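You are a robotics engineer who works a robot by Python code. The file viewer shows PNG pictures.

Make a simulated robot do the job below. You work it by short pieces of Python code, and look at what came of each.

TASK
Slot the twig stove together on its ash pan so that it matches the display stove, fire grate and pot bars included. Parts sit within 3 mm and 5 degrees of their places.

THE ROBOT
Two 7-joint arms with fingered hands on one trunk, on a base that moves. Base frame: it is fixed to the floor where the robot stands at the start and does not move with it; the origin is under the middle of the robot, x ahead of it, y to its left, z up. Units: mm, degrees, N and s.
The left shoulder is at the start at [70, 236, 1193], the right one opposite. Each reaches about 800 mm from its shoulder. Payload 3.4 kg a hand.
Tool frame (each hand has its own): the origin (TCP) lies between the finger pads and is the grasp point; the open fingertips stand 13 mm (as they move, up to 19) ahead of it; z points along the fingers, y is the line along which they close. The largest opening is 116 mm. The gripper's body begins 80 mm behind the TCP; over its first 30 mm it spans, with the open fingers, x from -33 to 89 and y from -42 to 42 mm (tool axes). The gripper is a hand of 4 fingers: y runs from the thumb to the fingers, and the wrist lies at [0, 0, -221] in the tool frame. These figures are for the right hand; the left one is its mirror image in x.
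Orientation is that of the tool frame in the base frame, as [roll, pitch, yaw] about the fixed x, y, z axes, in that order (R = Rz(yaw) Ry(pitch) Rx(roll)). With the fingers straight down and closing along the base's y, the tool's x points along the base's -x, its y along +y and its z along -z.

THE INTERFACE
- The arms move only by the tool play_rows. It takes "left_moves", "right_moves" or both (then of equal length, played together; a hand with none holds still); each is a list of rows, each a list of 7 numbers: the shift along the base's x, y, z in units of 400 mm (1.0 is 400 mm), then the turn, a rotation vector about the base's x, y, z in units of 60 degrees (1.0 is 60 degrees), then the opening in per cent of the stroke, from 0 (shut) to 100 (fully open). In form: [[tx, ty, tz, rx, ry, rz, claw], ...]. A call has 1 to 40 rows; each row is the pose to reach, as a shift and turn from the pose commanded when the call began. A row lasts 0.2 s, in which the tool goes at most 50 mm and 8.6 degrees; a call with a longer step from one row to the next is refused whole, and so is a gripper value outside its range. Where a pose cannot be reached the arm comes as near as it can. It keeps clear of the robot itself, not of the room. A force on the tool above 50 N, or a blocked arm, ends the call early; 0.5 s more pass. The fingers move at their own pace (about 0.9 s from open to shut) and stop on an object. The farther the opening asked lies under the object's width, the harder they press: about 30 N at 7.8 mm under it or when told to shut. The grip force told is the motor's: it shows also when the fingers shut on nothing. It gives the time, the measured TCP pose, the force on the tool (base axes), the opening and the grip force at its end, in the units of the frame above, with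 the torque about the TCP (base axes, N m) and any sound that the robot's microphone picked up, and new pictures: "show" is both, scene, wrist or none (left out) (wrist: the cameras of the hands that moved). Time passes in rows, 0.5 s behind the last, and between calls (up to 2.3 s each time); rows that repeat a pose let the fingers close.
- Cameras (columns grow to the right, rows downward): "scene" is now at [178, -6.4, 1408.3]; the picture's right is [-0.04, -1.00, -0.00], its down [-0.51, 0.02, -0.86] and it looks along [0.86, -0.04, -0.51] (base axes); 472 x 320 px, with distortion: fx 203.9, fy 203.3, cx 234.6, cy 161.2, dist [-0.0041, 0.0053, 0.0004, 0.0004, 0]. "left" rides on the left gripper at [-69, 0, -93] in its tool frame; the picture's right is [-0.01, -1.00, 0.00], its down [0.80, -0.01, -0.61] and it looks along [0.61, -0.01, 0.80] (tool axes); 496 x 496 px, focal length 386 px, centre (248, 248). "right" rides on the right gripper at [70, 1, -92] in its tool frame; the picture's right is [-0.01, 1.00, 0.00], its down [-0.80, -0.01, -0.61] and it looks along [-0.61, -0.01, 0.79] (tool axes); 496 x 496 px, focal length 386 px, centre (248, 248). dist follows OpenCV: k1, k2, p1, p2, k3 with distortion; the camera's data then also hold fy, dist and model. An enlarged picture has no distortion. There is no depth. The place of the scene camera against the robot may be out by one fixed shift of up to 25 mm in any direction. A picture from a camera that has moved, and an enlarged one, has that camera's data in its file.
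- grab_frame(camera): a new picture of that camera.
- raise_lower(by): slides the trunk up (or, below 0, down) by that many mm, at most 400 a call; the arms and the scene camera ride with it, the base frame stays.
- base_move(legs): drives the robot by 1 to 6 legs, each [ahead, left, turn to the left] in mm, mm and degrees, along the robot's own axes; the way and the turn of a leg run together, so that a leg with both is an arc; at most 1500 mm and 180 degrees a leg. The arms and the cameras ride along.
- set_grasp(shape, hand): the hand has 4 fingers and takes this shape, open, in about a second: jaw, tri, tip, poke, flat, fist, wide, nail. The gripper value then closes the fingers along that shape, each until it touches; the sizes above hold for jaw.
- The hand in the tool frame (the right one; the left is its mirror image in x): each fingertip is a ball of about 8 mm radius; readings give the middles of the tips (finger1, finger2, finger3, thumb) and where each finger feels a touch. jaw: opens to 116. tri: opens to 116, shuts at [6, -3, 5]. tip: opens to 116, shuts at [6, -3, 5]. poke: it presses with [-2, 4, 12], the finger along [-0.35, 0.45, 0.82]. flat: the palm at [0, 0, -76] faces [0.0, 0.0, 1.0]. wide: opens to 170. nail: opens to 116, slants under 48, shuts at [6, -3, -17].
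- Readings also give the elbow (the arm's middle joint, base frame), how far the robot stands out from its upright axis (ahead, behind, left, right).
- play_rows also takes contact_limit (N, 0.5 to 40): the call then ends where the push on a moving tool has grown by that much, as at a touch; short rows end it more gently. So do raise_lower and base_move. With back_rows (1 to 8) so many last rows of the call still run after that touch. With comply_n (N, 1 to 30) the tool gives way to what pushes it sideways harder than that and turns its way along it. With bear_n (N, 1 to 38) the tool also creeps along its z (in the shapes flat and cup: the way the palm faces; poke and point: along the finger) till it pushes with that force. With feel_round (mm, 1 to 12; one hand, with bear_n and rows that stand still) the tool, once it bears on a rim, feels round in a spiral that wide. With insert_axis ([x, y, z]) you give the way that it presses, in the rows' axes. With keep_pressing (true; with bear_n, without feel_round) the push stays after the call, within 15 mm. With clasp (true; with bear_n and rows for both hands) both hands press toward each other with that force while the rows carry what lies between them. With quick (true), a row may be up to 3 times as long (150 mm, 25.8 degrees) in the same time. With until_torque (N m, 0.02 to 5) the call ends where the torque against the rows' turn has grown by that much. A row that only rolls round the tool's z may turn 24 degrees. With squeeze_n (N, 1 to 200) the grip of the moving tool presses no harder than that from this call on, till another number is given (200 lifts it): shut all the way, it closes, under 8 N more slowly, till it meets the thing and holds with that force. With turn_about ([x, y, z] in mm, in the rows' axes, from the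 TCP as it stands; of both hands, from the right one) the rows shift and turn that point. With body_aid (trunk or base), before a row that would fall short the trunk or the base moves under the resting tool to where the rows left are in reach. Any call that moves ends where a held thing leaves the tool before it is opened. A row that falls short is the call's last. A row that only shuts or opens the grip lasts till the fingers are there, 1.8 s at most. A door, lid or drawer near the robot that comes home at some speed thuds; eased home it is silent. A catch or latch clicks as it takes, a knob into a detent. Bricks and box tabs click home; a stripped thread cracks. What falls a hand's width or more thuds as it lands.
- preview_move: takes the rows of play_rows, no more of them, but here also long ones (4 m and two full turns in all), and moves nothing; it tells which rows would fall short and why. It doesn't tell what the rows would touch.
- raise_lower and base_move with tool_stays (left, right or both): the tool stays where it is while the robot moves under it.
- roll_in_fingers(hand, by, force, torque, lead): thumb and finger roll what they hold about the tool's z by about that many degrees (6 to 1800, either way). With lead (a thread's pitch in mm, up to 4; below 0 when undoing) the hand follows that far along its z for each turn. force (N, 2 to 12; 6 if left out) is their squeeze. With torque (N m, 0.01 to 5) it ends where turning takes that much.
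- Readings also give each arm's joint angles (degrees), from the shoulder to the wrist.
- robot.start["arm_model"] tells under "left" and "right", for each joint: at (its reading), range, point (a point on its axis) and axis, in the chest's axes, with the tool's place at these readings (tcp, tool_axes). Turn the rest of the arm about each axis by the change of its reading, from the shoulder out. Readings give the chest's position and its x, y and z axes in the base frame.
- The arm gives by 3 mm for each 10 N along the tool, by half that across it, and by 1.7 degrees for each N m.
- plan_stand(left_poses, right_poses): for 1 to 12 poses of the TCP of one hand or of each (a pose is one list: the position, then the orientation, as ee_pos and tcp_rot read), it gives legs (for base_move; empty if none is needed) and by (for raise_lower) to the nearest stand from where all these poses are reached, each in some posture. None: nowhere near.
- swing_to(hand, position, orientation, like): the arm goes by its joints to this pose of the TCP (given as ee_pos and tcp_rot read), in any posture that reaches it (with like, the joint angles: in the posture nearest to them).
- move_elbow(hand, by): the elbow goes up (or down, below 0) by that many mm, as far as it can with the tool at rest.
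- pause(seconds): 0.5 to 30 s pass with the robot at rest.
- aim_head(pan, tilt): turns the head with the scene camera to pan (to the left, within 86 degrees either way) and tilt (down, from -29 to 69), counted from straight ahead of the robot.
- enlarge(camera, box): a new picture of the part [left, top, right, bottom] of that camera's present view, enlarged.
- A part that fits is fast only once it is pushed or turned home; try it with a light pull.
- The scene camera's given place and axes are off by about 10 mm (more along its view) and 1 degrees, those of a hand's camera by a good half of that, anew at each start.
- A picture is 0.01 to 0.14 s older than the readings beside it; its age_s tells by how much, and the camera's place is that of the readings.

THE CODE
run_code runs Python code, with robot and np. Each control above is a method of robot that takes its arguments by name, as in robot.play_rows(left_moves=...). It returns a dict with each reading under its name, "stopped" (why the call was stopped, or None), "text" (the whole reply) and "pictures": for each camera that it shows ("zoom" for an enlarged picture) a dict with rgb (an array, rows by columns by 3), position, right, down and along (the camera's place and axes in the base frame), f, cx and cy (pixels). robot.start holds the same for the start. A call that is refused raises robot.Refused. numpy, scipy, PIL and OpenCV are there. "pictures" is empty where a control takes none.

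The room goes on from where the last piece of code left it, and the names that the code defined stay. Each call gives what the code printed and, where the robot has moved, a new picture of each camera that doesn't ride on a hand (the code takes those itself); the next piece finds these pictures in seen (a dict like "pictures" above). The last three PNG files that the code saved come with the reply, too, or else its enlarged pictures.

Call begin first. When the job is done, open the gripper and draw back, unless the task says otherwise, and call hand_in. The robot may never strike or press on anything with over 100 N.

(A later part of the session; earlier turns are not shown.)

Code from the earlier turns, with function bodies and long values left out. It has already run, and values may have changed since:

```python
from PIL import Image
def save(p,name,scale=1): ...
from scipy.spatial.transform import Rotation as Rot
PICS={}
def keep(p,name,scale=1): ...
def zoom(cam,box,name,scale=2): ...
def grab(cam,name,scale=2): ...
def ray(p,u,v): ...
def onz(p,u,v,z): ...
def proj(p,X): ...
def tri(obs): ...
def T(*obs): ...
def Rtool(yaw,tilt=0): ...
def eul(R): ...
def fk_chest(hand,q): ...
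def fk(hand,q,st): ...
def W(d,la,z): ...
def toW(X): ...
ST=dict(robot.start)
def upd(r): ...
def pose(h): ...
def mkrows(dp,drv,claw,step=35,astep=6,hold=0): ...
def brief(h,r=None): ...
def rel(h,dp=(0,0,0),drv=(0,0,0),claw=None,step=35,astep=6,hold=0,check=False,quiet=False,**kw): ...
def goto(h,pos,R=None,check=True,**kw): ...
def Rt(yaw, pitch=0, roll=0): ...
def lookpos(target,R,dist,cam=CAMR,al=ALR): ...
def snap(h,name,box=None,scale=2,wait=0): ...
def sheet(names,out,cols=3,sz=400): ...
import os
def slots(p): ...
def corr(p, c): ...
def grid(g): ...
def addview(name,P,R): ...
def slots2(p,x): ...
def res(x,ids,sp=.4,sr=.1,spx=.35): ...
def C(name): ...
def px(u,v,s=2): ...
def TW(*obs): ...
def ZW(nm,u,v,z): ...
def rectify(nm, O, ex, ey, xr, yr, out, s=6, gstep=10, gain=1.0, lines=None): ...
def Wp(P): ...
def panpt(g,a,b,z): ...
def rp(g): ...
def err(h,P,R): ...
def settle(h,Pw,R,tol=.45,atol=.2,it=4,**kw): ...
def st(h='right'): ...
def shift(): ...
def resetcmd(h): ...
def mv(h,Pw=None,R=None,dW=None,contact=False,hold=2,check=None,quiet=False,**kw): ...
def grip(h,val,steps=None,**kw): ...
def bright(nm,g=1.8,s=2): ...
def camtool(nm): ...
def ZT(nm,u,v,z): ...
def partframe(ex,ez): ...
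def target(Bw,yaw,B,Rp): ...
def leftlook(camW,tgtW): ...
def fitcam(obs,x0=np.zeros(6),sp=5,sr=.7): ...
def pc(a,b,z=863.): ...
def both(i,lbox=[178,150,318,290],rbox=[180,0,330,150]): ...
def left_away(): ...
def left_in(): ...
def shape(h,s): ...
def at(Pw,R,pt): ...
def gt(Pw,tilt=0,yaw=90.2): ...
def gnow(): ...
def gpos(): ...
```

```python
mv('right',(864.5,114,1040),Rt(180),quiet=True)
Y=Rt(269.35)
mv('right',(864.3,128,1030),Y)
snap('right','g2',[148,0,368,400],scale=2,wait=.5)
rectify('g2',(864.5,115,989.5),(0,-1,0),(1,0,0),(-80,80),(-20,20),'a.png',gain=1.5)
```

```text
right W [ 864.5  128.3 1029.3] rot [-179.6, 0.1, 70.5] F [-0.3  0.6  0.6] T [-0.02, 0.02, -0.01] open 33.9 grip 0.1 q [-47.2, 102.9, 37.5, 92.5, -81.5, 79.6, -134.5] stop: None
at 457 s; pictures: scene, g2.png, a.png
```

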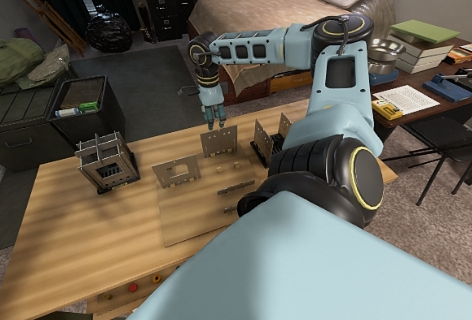

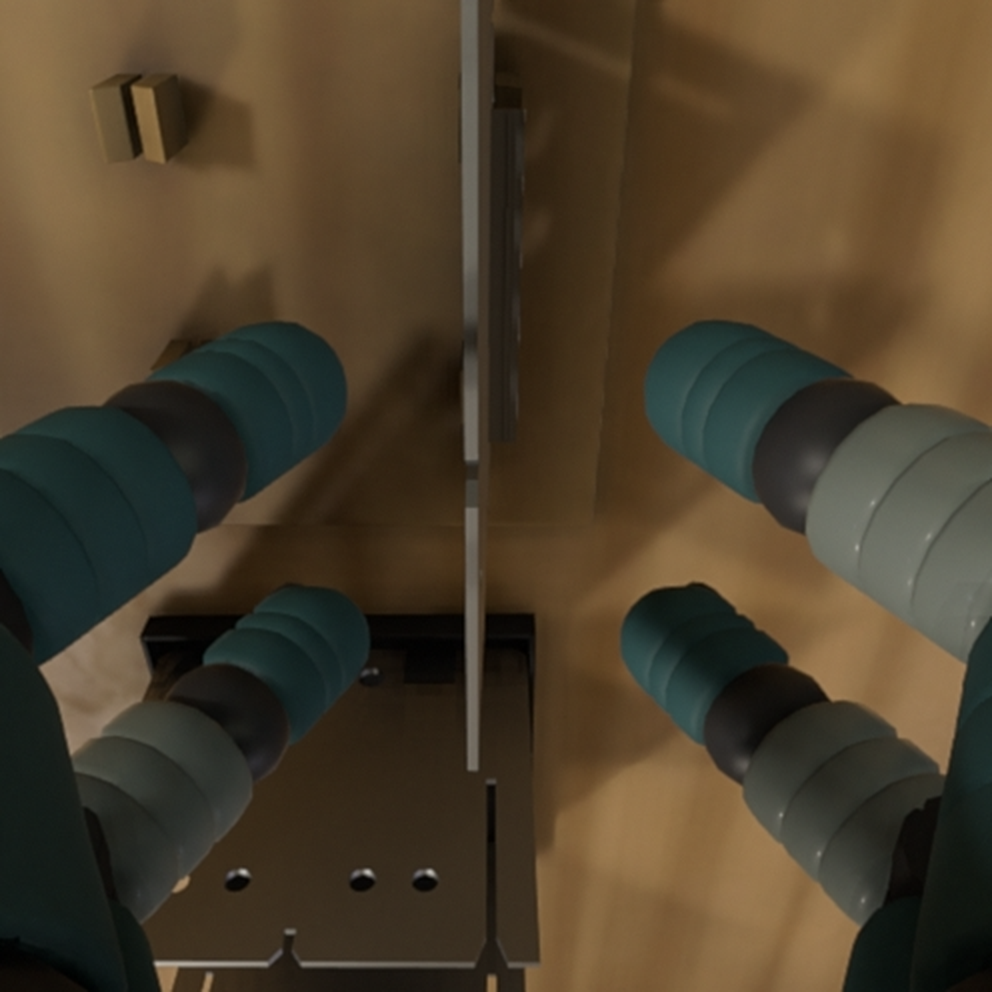

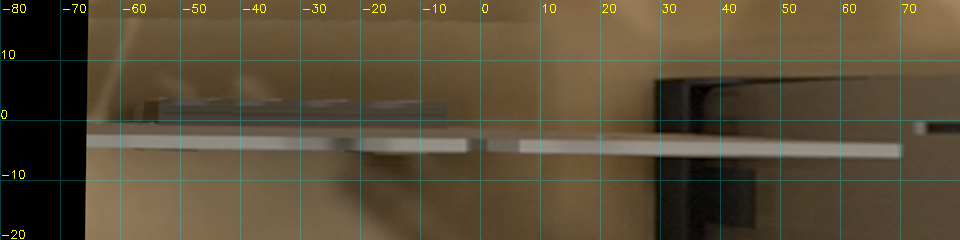

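```python
mv('right',(863.5,113,1005),Y,step=12)
mv('right',(863.5,113,990),Y,contact_limit=6)
r=mv('right',(863.5,113,979),Y,contact_limit=6)
assert not r['stopped']
r=grip('right',0,[20,12,6,3]);GP=toW(pose('right')[0]);GPR=pose('right')[1]
snap('right','g4')
mv('right',dW=(0,0,8),step=4,contact=True)
mv('right',dW=(0,0,22),step=6)
mv('right',(863.5,113,1135),Y,step=15)
mv('right',(850,90,1135),Rt(180),step=15,astep=3,quiet=True)
mv('right',(850,70,1135),Rt(90.3),step=15,astep=3)
snap('right','g5')
```

```text
right W [ 862.8  111.2 1004. ] rot [179.8, -0.1, 70.4] F [-0.6  0.2  0.5] T [0.01, 0.0, 0.01] open 33.9 grip 0.0 q [-47.7, 99.5, 35.6, 93.4, -84.3, 76.9, -135.7] stop: None
right W [864.3 113.1 989.3] rot [-180.0, -0.1, 70.4] F [-0.6  0.3  0.2] T [-0.03, -0.01, 0.01] open 33.9 grip 0.0 q [-49.8, 100.9, 34.5, 92.6, -83.5, 73.8, -135.8] stop: None
right W [863.4 112.6 978.3] rot [-180.0, -0.1, 70.4] F [-0.4  0.4  0.1] T [0.01, 0.03, 0.01] open 33.9 grip 0.1 q [-51.3, 101.6, 33.7, 92.3, -83.2, 71.5, -135.8] stop: None
right W [863.  113.2 977.8] rot [-180.0, 0.0, 70.4] F [-0.7  0.3 -0.4] T [-0.01, 0.02, 0.01] open 6.0 grip 30.2 q [-51.4, 101.6, 33.7, 92.3, -83.3, 71.4, -135.7] stop: None
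   right_fingertips: [[19.1, 6.3, 1.8], [-18.8, 6.2, 1.7], [-19.2, -6.2, 3.8], [19.0, -5.4, 1.5]]
   right_touch: [[19.5, 1.4, 2.2], [-18.9, 1.5, 2.5], [-19.3, -0.4, 3.1], [19.2, -0.9, 1.9]]
right W [863.  113.1 986.6] rot [-180.0, -0.1, 70.4] F [-0.2 -0.2 -3.5] T [-0.04, -0.0, 0.0] open 6.0 grip 29.7 q [-49.9, 101.0, 33.9, 92.6, -83.4, 73.1, -135.8] stop: None
right W [ 864.4  112.6 1008.9] rot [-180.0, -0.1, 70.4] F [ 0.6 -0.3 -2.7] T [-0.01, 0.03, -0.01] open 6.0 grip 29.4 q [-46.3, 99.9, 34.6, 93.2, -83.7, 77.3, -136.0] stop: None
right W [ 862.7  113.4 1135.5] rot [-180.0, -0.2, 70.4] F [ 0.8  0.5 -2.5] T [-0.02, 0.02, 0.0] open 6.0 grip 29.8 q [-31.9, 101.9, 39.2, 90.9, -79.7, 96.2, -136.4] stop: None
right W [ 849.4   69.7 1134.8] rot [179.7, -0.1, -108.8] F [-0.2  0.2 -3.1] T [-0.0, 0.01, -0.01] open 5.5 grip 30.0 q [-16.2, 91.6, 30.5, 94.0, -87.3, 104.2, 39.3] stop: None
at 481 s; pictures: scene, g4.png, g5.png
```

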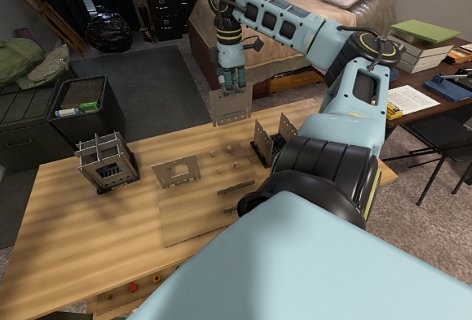

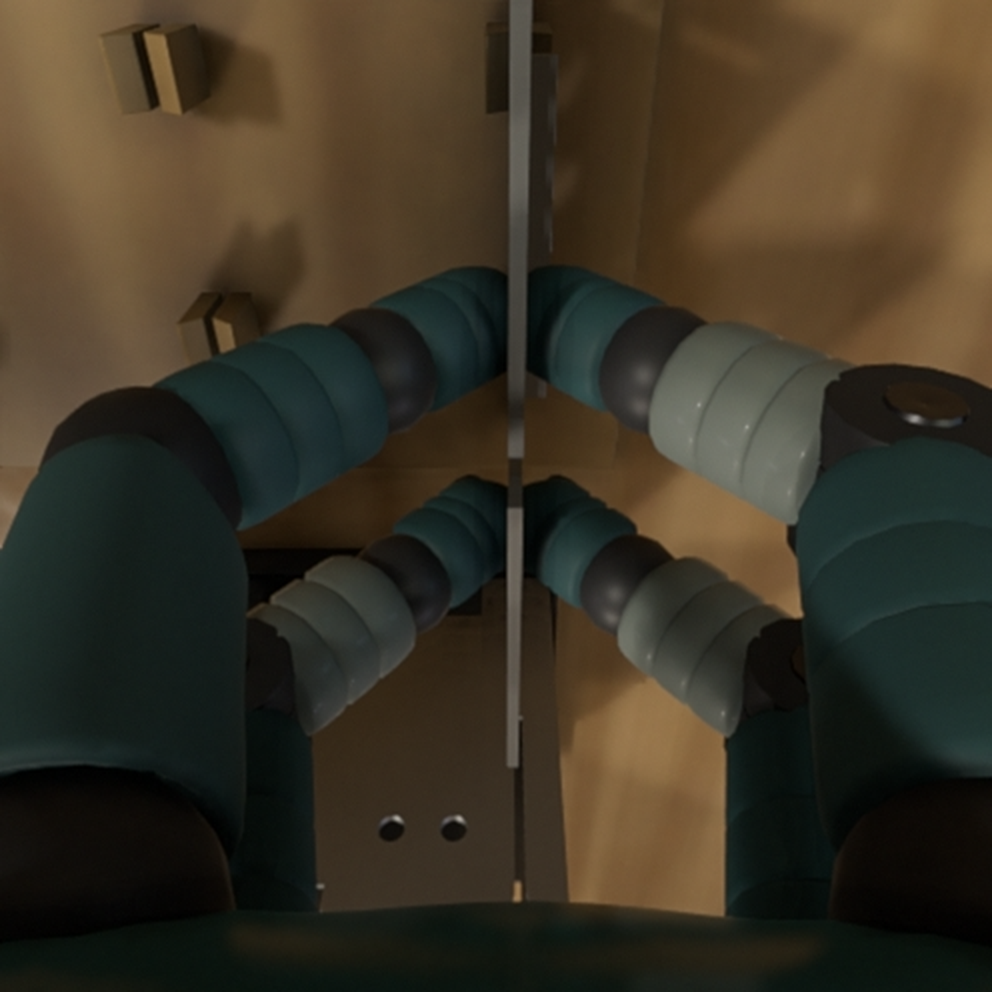

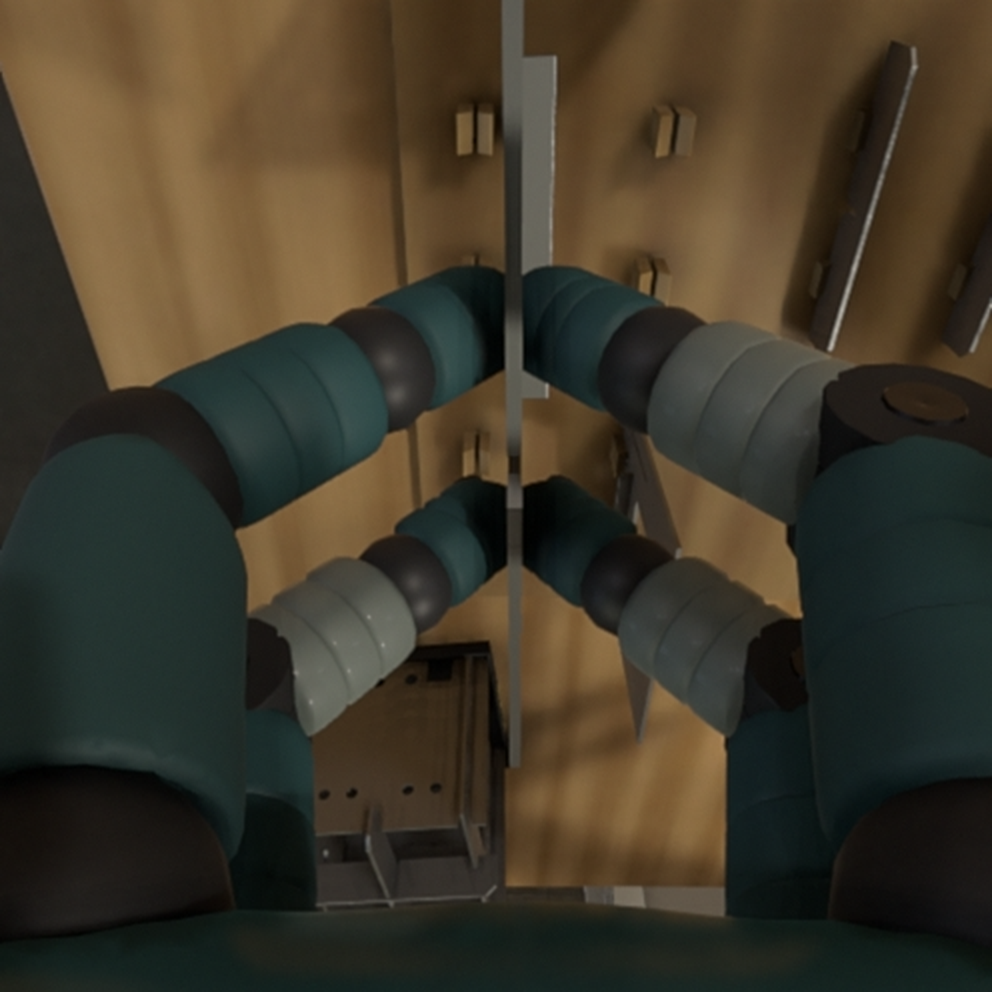

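```python
print([ZT('g5',u,v,-11.7).tolist() for u,v in ((513,2),(514,456),(515,507),(515,767))])
print('ledge',ZT('g5',557,57,80),ZT('g5',548,398,80))
mv('right',(862.3,-88,1135),Rt(90.2),step=15)
mv('right',(862.3,-88,1112),Rt(90.2),step=6)
left_in()
snap('right','i1')
snap('left','v2',[215,245,365,395]);bright('v2',1.4)
zoom('scene',[240,80,310,150],'i2')
```

```text
[[56.59, -2.06, -11.7], [4.9, -1.53, -11.7], [-3.81, -1.31, -11.7], [-66.61, -0.73, -11.7]]
ledge [40.   7.8 80. ] [-38.7   8.8  80. ]
right W [ 864.   -90.5 1133.1] rot [-179.9, 0.2, -108.8] F [-0.3  0.1 -2.8] T [0.01, 0.01, 0.03] open 5.5 grip 30.0 q [-18.6, 78.4, 49.7, 76.1, -109.7, 116.1, 9.0] stop: None
right W [ 862.8  -88.3 1112.6] rot [-179.9, 0.1, -108.7] F [-0.7 -0.2 -2.2] T [0.01, -0.03, -0.02] open 5.4 grip 29.9 q [-23.2, 76.5, 51.5, 78.4, -109.2, 113.6, 10.1] stop: None
left W [ 661.6  222.3 1054.3] rot [179.8, -29.7, -85.3] F [0.3 0.  0.3] T [-0.05, -0.01, 0.0] open 115.9 grip 0.0 q [99.7, -16.7, -102.0, 76.1, -70.5, 48.8, 76.7] stop: None
at 490 s; pictures: scene, i1.png, v2.png, i2.png
```

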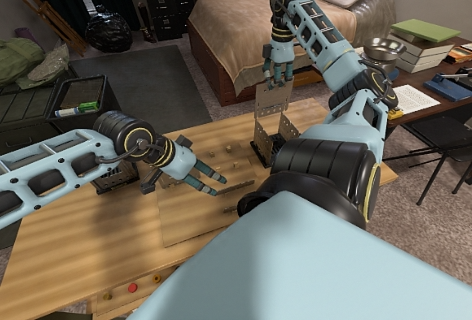

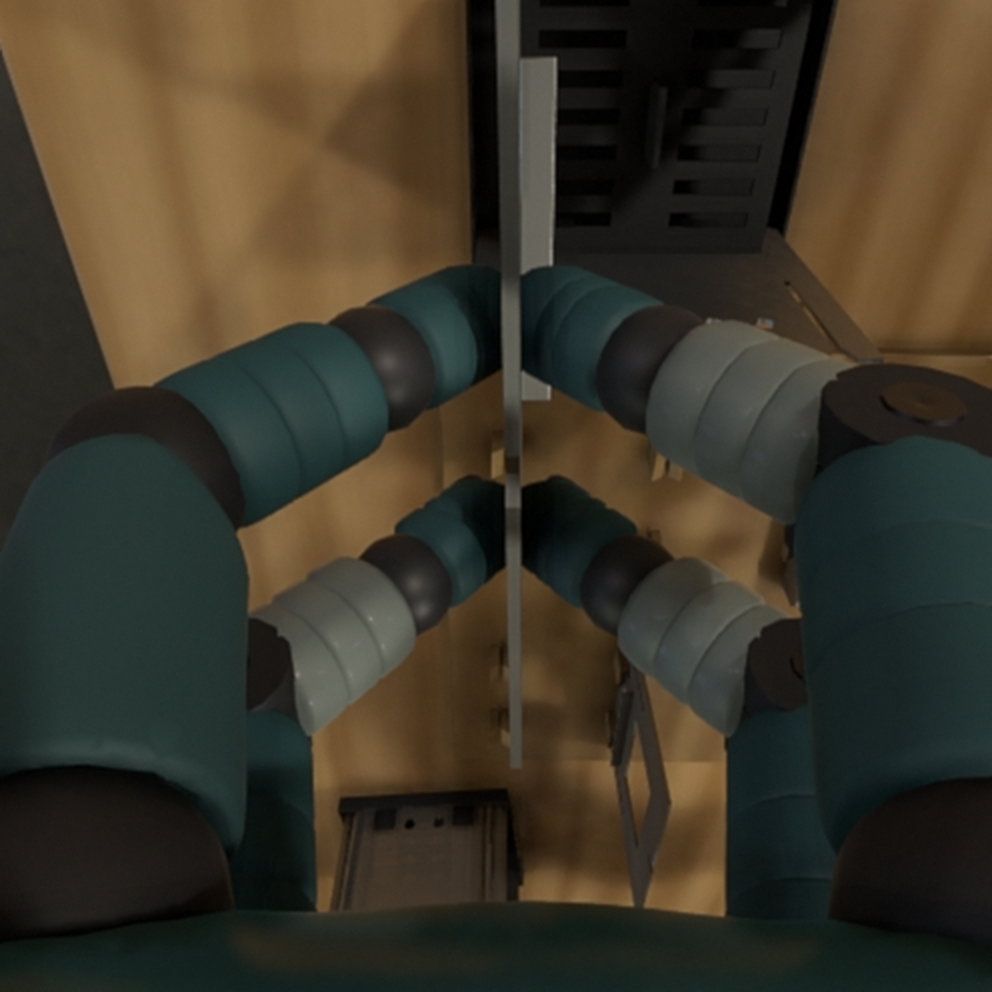

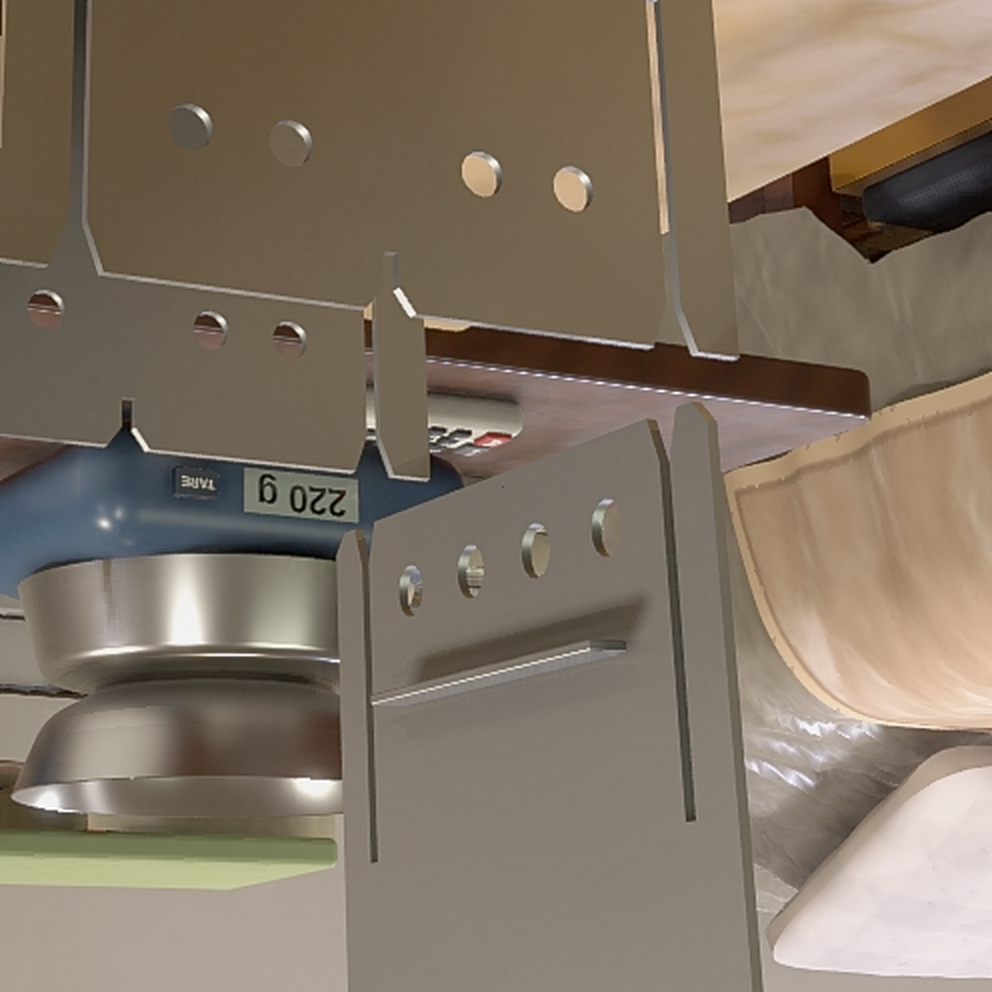

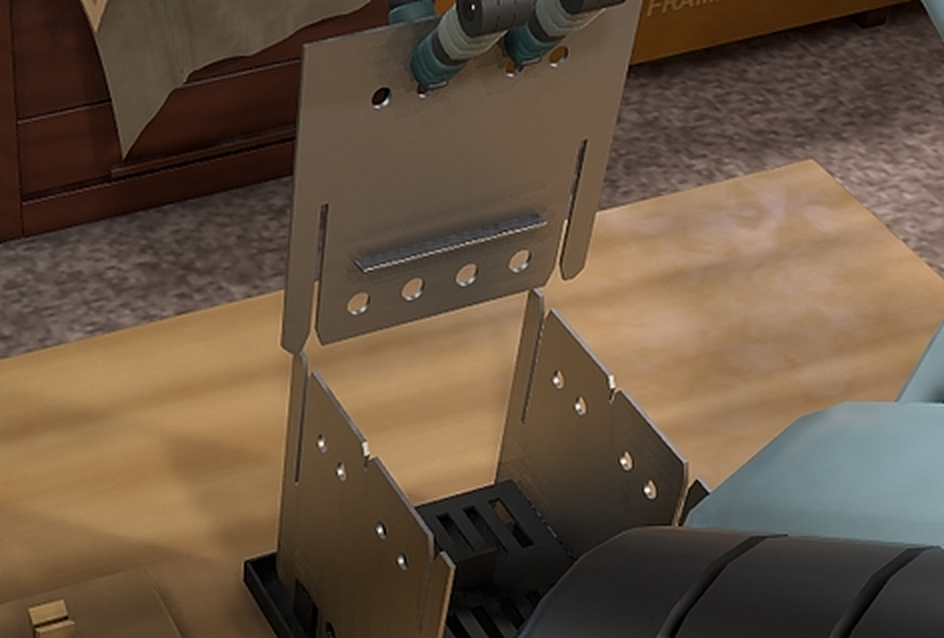

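```python
a,_=TW(('v2',672,351),('i2',309,363));b,_=TW(('v2',666,414),('i2',312,347));print('left',a,b-a)
a,_=TW(('v2',373,474),('i2',546,300));b,_=TW(('v2',369,526),('i2',557,282));print('right',a,b-a)
print([ZT('i1',u,v,-11.7).tolist() for u,v in ((507,2),(512,456),(513,507),(516,767))])
print('ledge',ZT('i1',558,58,82),ZT('i1',550,399,82))
print('grate tab',ZW('i1',657,125,907),'pan far rim',ZW('i1',466,5,863),ZW('i1',472,255,863),'near rim',ZW('i1',836,5,863),ZW('i1',789,230,863))
print(ST['right_elbow'])
```

```text
left [853.3  -8.  998.4] [-3.   1.2 10.5]
right [ 853.2 -107.2  999.4] [-0.5 -2.3  9. ]
[[55.1, -1.09, -11.7], [3.15, -0.3, -11.7], [-5.6, -0.11, -11.7], [-68.58, 0.88, -11.7]]
ledge [38.2  9.9 82. ] [-41.7  11.1  82. ]
grate tab [809.3 -89.3 907. ] pan far rim [ 879.2 -122.4  863. ] [878.9 -25.7 863. ] near rim [ 738.4 -122.4  863. ] [736.9 -37.3 863. ]
[509.8, -292.2, 1222.1]
at 490 s; pictures: none, as the robot has not moved
```

```python
ts=[camtool(k) for k,p in PICS.items() if p.get('hand')=='right' and k[0] in 'ckpg']
CTp=np.median([t['position'] for t in ts],0);CTR=Rot.from_matrix([np.stack([t['right'],t['down'],t['along']],1) for t in ts]).mean()
print(np.round(CTp,2).tolist(),np.round(np.std([t['position'] for t in ts],0),2).tolist())
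def camtool2(nm):
    t=dict(PICS[nm]);t['position']=CTp;t['right'],t['down'],t['along']=CTR.as_matrix().T;return t
def ZT(nm,u,v,z): return np.round(onz(camtool2(nm),*px(u,v),z),2)
print([ZT('i1',u,v,-11.7).tolist() for u,v in ((507,2),(512,456),(513,507),(516,767))])
print('ledge',ZT('i1',558,58,82),ZT('i1',550,399,82),'tab',ZT('i1',657,125,1112.6-907))
R=Rt(89.4)
mv('right',(864.8,-88.2,1104),R,step=3)
snap('left','v2',[250,265,350,365]);bright('v2',1.4)
zoom('scene',[250,95,300,145],'i2')
```

```text
[63.02, -2.33, -99.45] [0.73, 0.85, 0.94]
[[56.25, -1.98, -11.7], [3.71, -1.15, -11.7], [-5.14, -0.95, -11.7], [-68.89, 0.11, -11.7]]
ledge [39.2  8.9 82. ] [-41.2  10.2  82. ] tab [  1.5  53.4 205.6]
right W [ 863.7  -88.1 1104.9] rot [179.8, 0.1, -109.8] F [-0.6 -1.  -1.9] T [0.0, -0.01, 0.03] open 5.4 grip 30.2 q [-23.2, 76.4, 50.5, 78.2, -109.0, 112.6, 11.3] stop: None
at 491 s; pictures: scene, v2.png, i2.png
```

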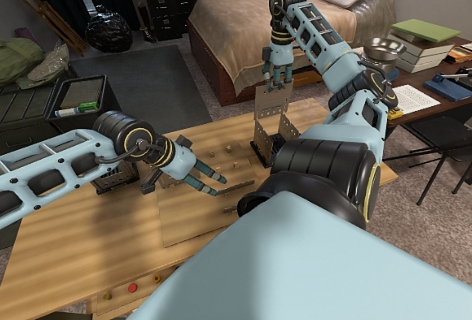

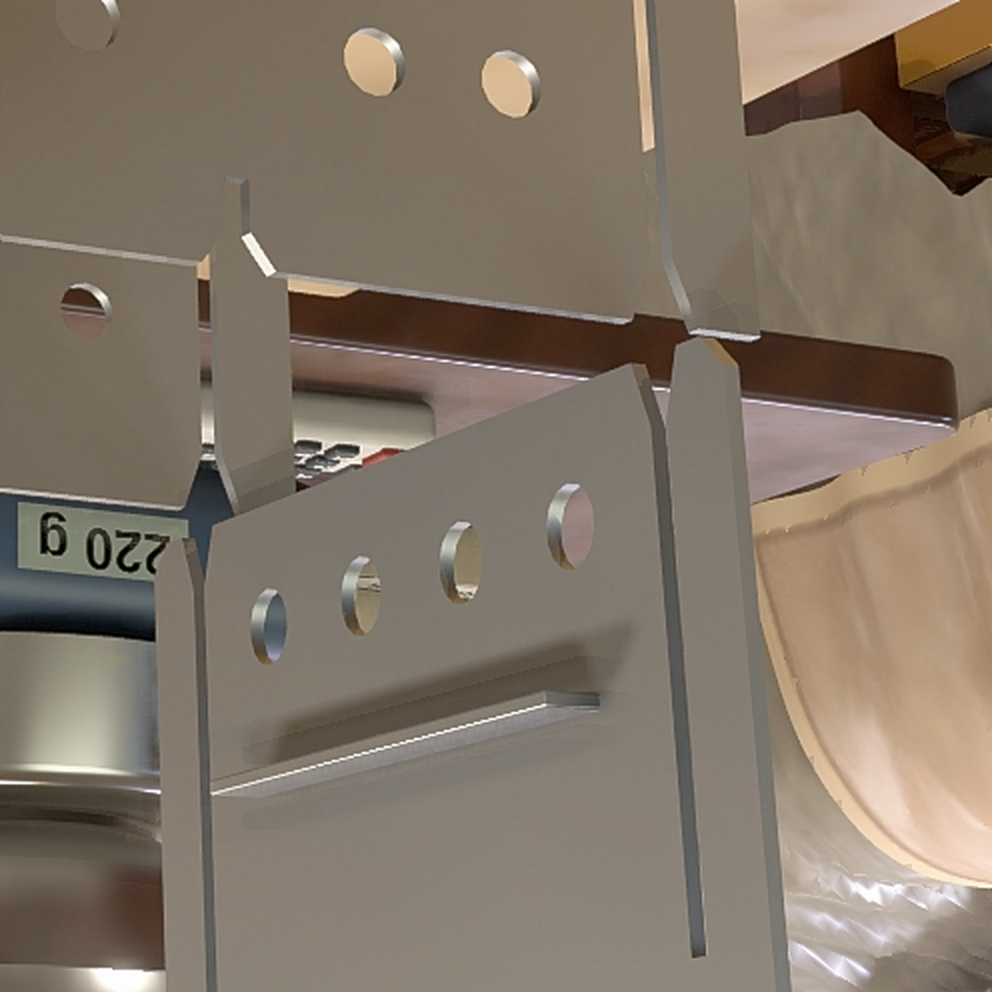

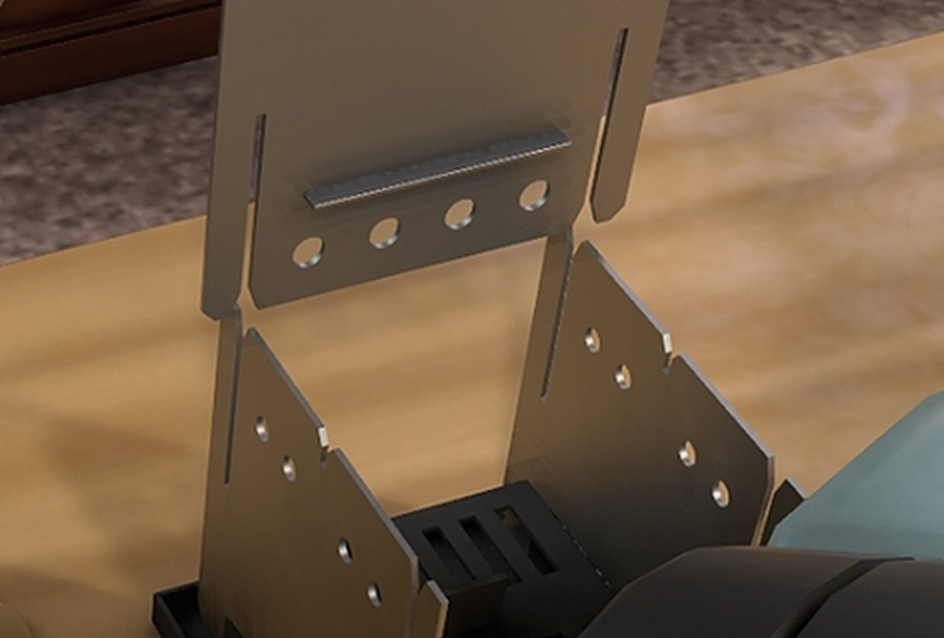

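```python
def look2(i=1,lbox=[200,160,370,330]):
    snap('left','v',lbox);im=(255*(PICS['v']['rgb']/255.)**(1/1.4)).astype(np.uint8)[::-1,::-1]
    zoom('scene',[235,95,315,175],'w');im2=(255*(PICS['w']['rgb']/255.)**(1/1.3)).astype(np.uint8)
    os.remove('v.png');os.remove('w.png')
    a=Image.fromarray(im).resize((744,744),Image.LANCZOS);b=Image.fromarray(im2);b=b.resize((int(b.width*744/b.height),744),Image.LANCZOS)
    Image.fromarray(np.hstack([np.array(a),np.array(b)])).save('both%s.png'%i)
P0=np.array([864.5,-88.3,0])
for z,stp in ((1090,2),(1065,3),(1045,3)):
    r=mv('right',P0+[0,0,z],R,step=stp,contact_limit=4,contact=True)
    if r['stopped']: break
look2(1,[215,200,365,350])
```

```text
right W [ 863.7  -88.  1090.4] rot [179.8, 0.1, -109.7] F [-0.9 -0.  -2.4] T [-0.02, 0.03, -0.01] open 5.4 grip 30.4 q [-23.7, 75.0, 49.7, 78.9, -109.6, 111.1, 11.2] stop: None
right W [ 864.1  -87.1 1065. ] rot [179.9, 0.1, -109.8] F [ 0.5 -0.2 -2.3] T [-0.01, -0.03, 0.0] open 5.4 grip 30.2 q [-24.6, 72.9, 47.9, 79.5, -110.2, 108.1, 11.1] stop: None
right W [ 865.4  -88.2 1045. ] rot [179.8, 0.1, -109.7] F [ 0.1  0.7 -2.3] T [-0.01, -0.01, 0.0] open 5.4 grip 30.0 q [-25.1, 71.8, 45.9, 79.1, -110.5, 105.3, 10.8] stop: None
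at 497 s; pictures: scene, both1.png
```

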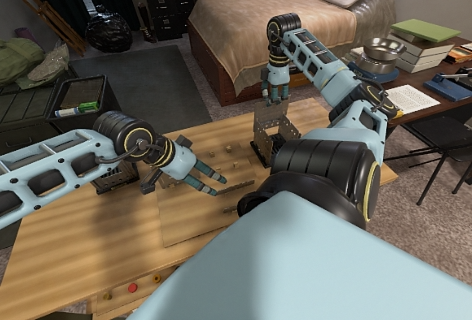

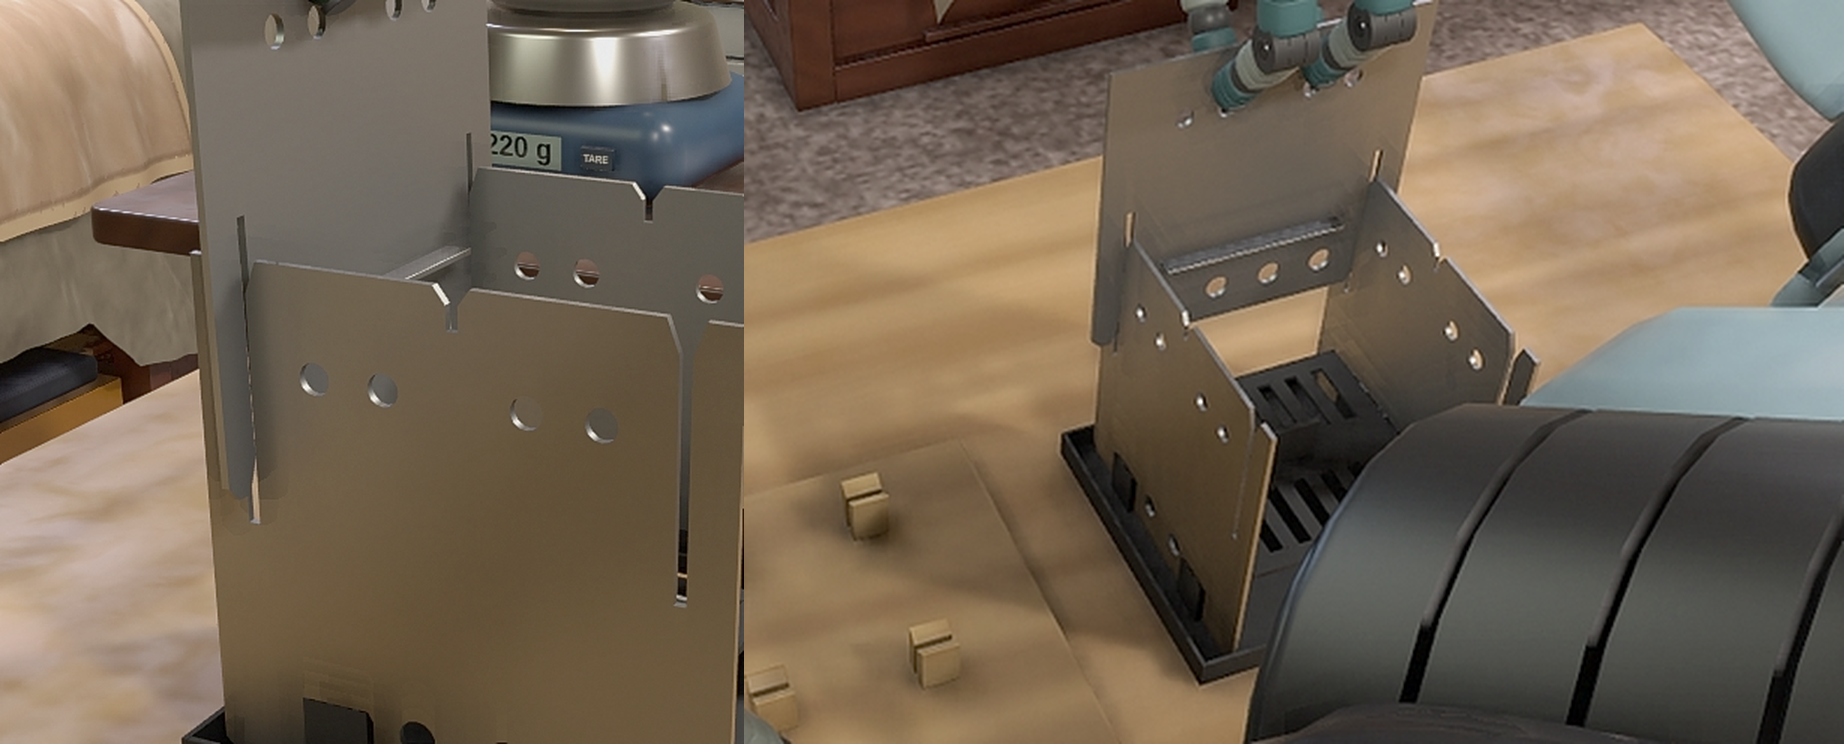

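```python
P0=np.array([864.3,-88.6,0])
for z,stp in ((1025,2),(1008,2),(990,2),(978,1.5),(967,1)):
    r=mv('right',P0+[0,0,z],R,step=stp,contact_limit=5,contact=True)
    if r['stopped']: break
look2(1,[190,150,370,330])
```

```text
right W [ 862.8  -88.5 1024.5] rot [179.9, 0.1, -109.7] F [ 1.4  0.2 -2.3] T [-0.03, -0.07, 0.05] open 5.5 grip 29.7 q [-25.7, 70.1, 44.3, 79.7, -111.1, 102.8, 10.9] stop: None
right W [ 863.4  -90.  1009.1] rot [179.8, 0.1, -109.7] F [ 0.5 -0.3 -3.2] T [-0.04, -0.03, 0.03] open 5.5 grip 30.1 q [-25.9, 69.4, 42.3, 79.4, -111.3, 100.4, 10.9] stop: None
right W [863.9 -88.9 991.5] rot [179.8, 0.1, -109.8] F [-1.5  0.1 -1. ] T [0.01, 0.03, -0.05] open 5.5 grip 29.7 q [-25.5, 69.3, 39.5, 77.8, -110.9, 97.7, 10.4] stop: None
right W [864.8 -88.9 979.1] rot [179.8, 0.1, -109.7] F [ 0.  -0.3 -2.4] T [-0.0, -0.02, 0.0] open 5.5 grip 29.4 q [-25.7, 68.5, 38.2, 77.8, -111.2, 95.9, 10.4] stop: None
right W [864.1 -89.8 971.8] rot [179.8, 0.0, -109.7] F [ 0.9  1.1 -0.3] T [-0.06, -0.01, 0.0] open 5.2 grip 29.9 q [-25.6, 68.3, 37.1, 77.4, -111.2, 94.8, 10.3] stop: stopped in row 10 (right hand): the force on the tool changed by as much as was asked; the commanded pose now lies on the row's line, as far along as the tool got
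at 510 s; pictures: scene, both1.png
```

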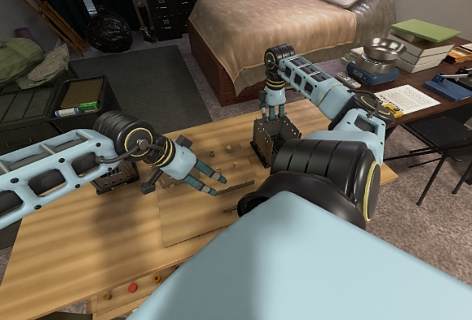

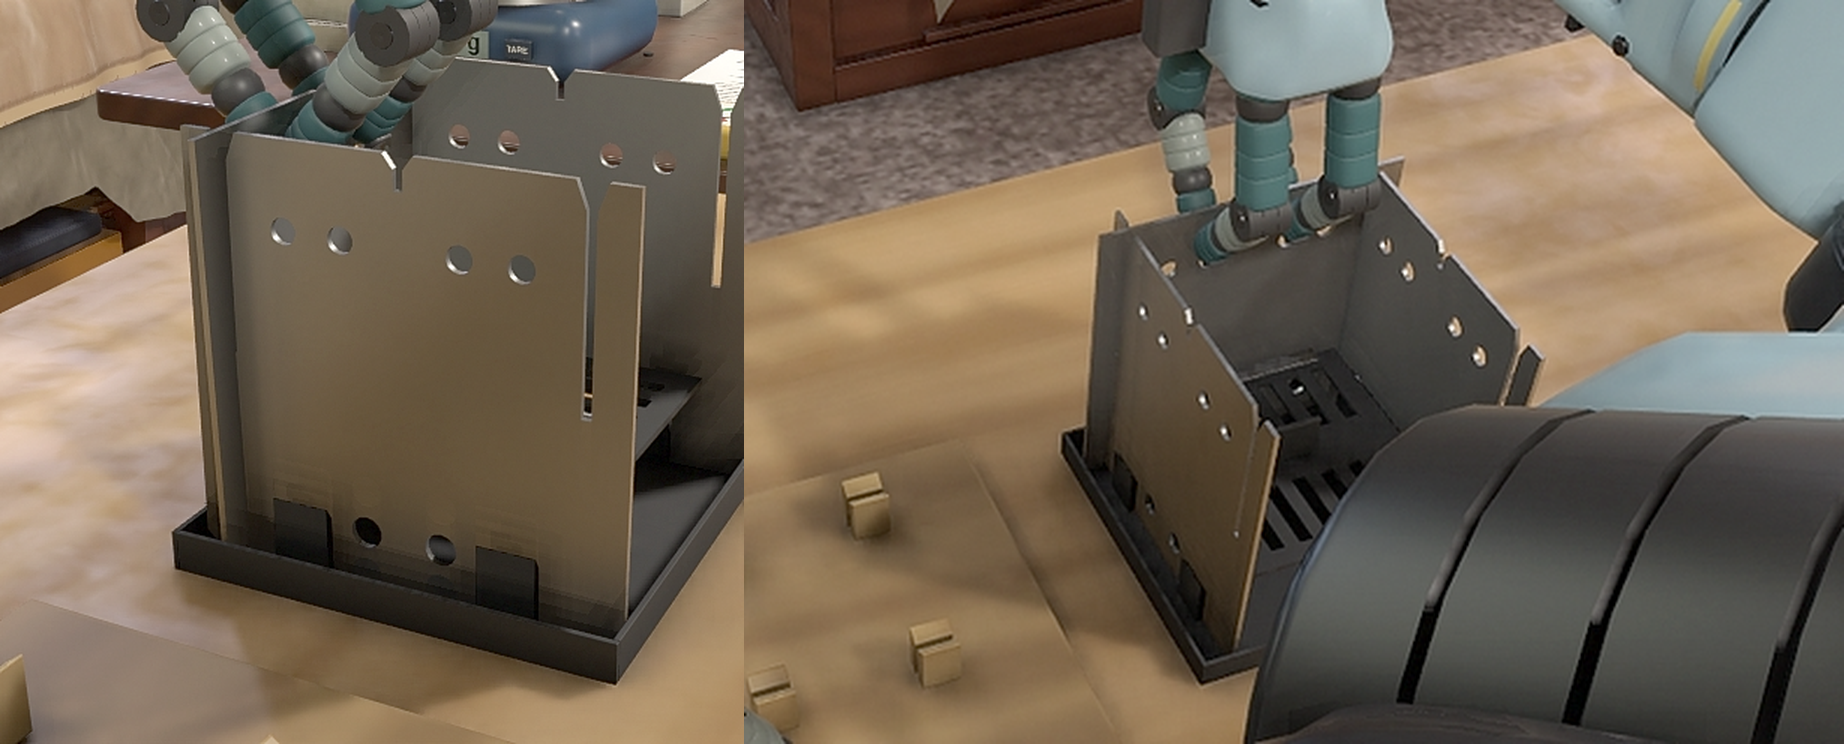

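```python
grip('right',30,[4,8,12,18,24]);resetcmd('right')
mv('right',dW=(0,0,50),step=10)
mv('right',(790,-135,1060),Rt(90),step=20,claw=100)
snap('right','q2',wait=.5)
left_away()
mv('right',(790,60,1060),Rt(89.35),quiet=True,claw=30)
mv('right',(780.5,270,1030),Rt(89.35),step=20)
snap('right','g2',[148,0,368,400],scale=2,wait=.5)
rectify('g2',(780.5,285,989.5),(0,-1,0),(1,0,0),(-80,80),(-20,20),'a.png',gain=1.5)
```

```text
right W [864.4 -89.4 971.6] rot [179.8, 0.1, -109.7] F [-0.2  0.7  0.6] T [0.0, 0.0, 0.01] open 34.7 grip 0.1 q [-25.4, 68.5, 36.8, 77.2, -111.0, 94.7, 10.3] stop: None
   right_fingertips: [[19.5, 24.9, 4.2], [-19.1, 25.1, 5.3], [-19.1, -24.6, 5.4], [18.5, -24.2, 5.1]]
right W [ 863.6  -87.6 1020.8] rot [179.9, 0.1, -109.8] F [1.1 0.2 0.1] T [0.01, -0.01, -0.01] open 34.7 grip 0.1 q [-25.6, 70.4, 43.5, 79.2, -110.8, 102.0, 10.9] stop: None
right W [ 788.6 -134.4 1060.4] rot [-179.8, -0.2, -108.9] F [-0.7  0.7 -0.6] T [-0.01, -0.0, -0.02] open 115.8 grip 0.1 q [-44.9, 58.6, 72.5, 93.9, -112.2, 112.5, 5.9] stop: None
left W [ 537.9  560.2 1201.3] rot [180.0, -29.6, -85.2] F [-0.6  0.1  0. ] T [0.0, 0.0, 0.0] open 115.9 grip 0.1 q [108.2, 48.3, -89.4, 106.3, -54.7, 77.4, 48.4] stop: None
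right W [ 780.6  269.4 1031.7] rot [179.9, -0.2, -109.7] F [0.6 0.4 0.1] T [-0.03, 0.03, 0.01] open 34.4 grip 0.0 q [-51.2, 120.9, 40.3, 107.6, -75.8, 70.6, 72.9] stop: None
at 526 s; pictures: scene, q2.png, g2.png, a.png
```

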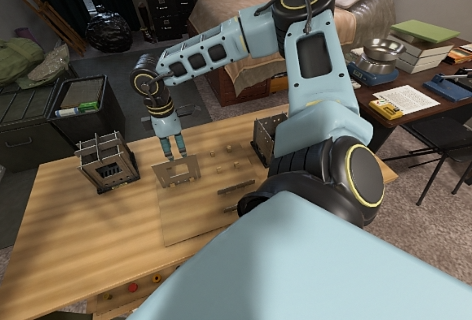

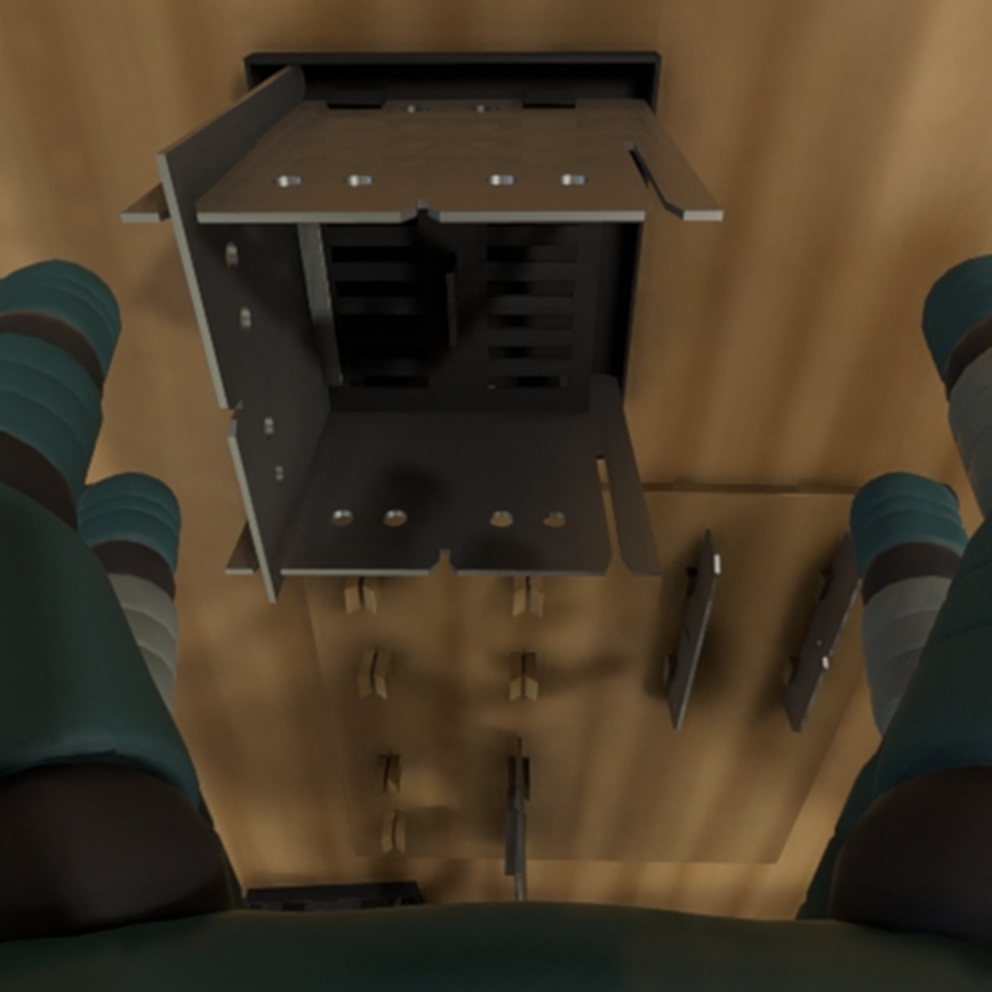

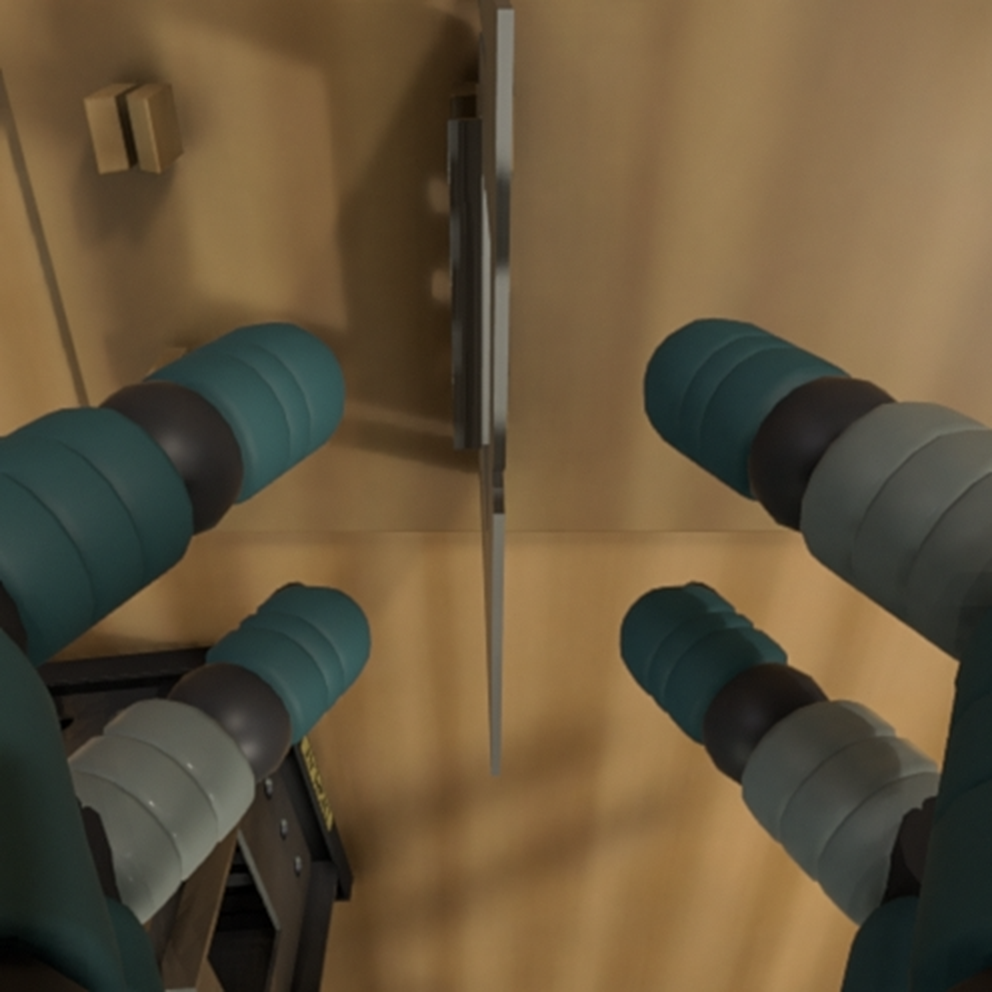

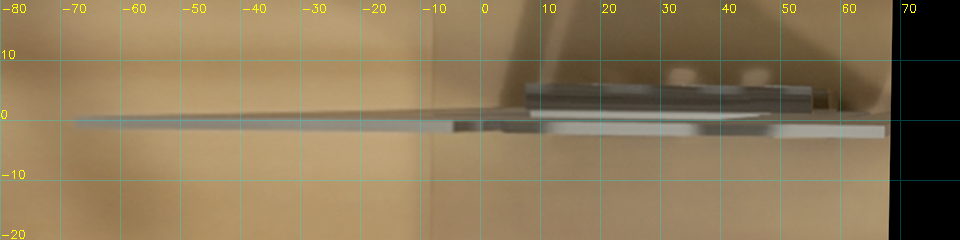

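```python
print('slots R',ZW('q2',644,215,983),ZW('q2',685,214,983),'L',ZW('q2',607,572,983),ZW('q2',634,572,983),'back',ZW('q2',163,154,983),ZW('q2',272,601,983))
Y=Rt(89.35)
mv('right',(780.8,285.1,1005),Y,step=12)
mv('right',(780.8,285.1,990),Y,contact_limit=6)
r=mv('right',(780.8,285.1,979.5),Y,contact_limit=6)
assert not r['stopped']
r=grip('right',0,[20,12,6,3]);GP=toW(pose('right')[0]);GPR=pose('right')[1]
mv('right',dW=(0,0,8),step=4,contact=True)
mv('right',dW=(0,0,22),step=6)
mv('right',(780.8,285.1,1125),Y,step=15)
snap('right','g5')
```

```text
slots R [ 759.3 -143.6  983. ] [ 750.1 -143.8  983. ] L [758.4 -35.  983. ] [750.1 -35.  983. ] back [ 864.8 -156.4  983. ] [865.  -21.4 983. ]
right W [ 781.2  286.9 1005. ] rot [179.9, -0.2, -109.8] F [-0.3 -0.5  0.2] T [-0.01, -0.01, 0.0] open 34.4 grip 0.0 q [-53.3, 127.2, 36.7, 105.1, -73.5, 64.1, 73.6] stop: None
right W [780.3 284.9 989.4] rot [179.9, -0.2, -109.8] F [-0.1  0.6 -0.1] T [-0.01, -0.0, 0.01] open 34.4 grip 0.1 q [-54.9, 128.3, 35.1, 104.7, -74.1, 61.0, 73.8] stop: None
right W [779.8 283.8 978.9] rot [179.9, 0.2, -109.7] F [-0.2  1.3 -0.1] T [0.01, -0.02, 0.01] open 34.4 grip 0.2 q [-55.9, 128.1, 34.5, 104.7, -74.9, 59.3, 73.9] stop: None
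right W [781.  284.2 978.6] rot [179.9, 0.3, -109.8] F [ 0.6  0.  -0.4] T [0.08, 0.02, -0.04] open 12.4 grip 30.4 q [-55.9, 128.0, 34.5, 104.8, -75.0, 59.1, 74.0] stop: None
   right_fingertips: [[18.4, 4.7, 0.4], [-19.6, 4.8, 0.0], [-18.8, -6.5, 0.7], [18.2, -6.8, 0.9]]
   right_touch: [[18.9, 0.1, 0.7], [-19.2, 0.0, 1.0], [-19.3, -1.8, 0.6], [18.4, -2.4, 1.0]]
right W [781.4 283.  986.6] rot [179.9, 0.2, -109.8] F [-0.6 -0.5 -2.3] T [-0.03, -0.02, -0.06] open 12.4 grip 29.7 q [-54.9, 127.9, 34.6, 104.9, -74.4, 60.1, 73.7] stop: None
right W [ 780.4  284.4 1009.9] rot [179.9, 0.3, -109.8] F [ 0.4  0.4 -1.7] T [0.03, -0.01, -0.01] open 12.5 grip 30.0 q [-51.5, 127.1, 34.9, 105.7, -72.8, 63.2, 73.0] stop: None
right W [ 780.1  285.3 1125.6] rot [179.9, 0.2, -109.7] F [ 0.1  0.3 -2.4] T [0.01, 0.04, 0.0] open 12.5 grip 30.0 q [-37.3, 126.8, 38.2, 104.2, -63.2, 78.3, 69.8] stop: None
at 536 s; pictures: scene, g5.png
```

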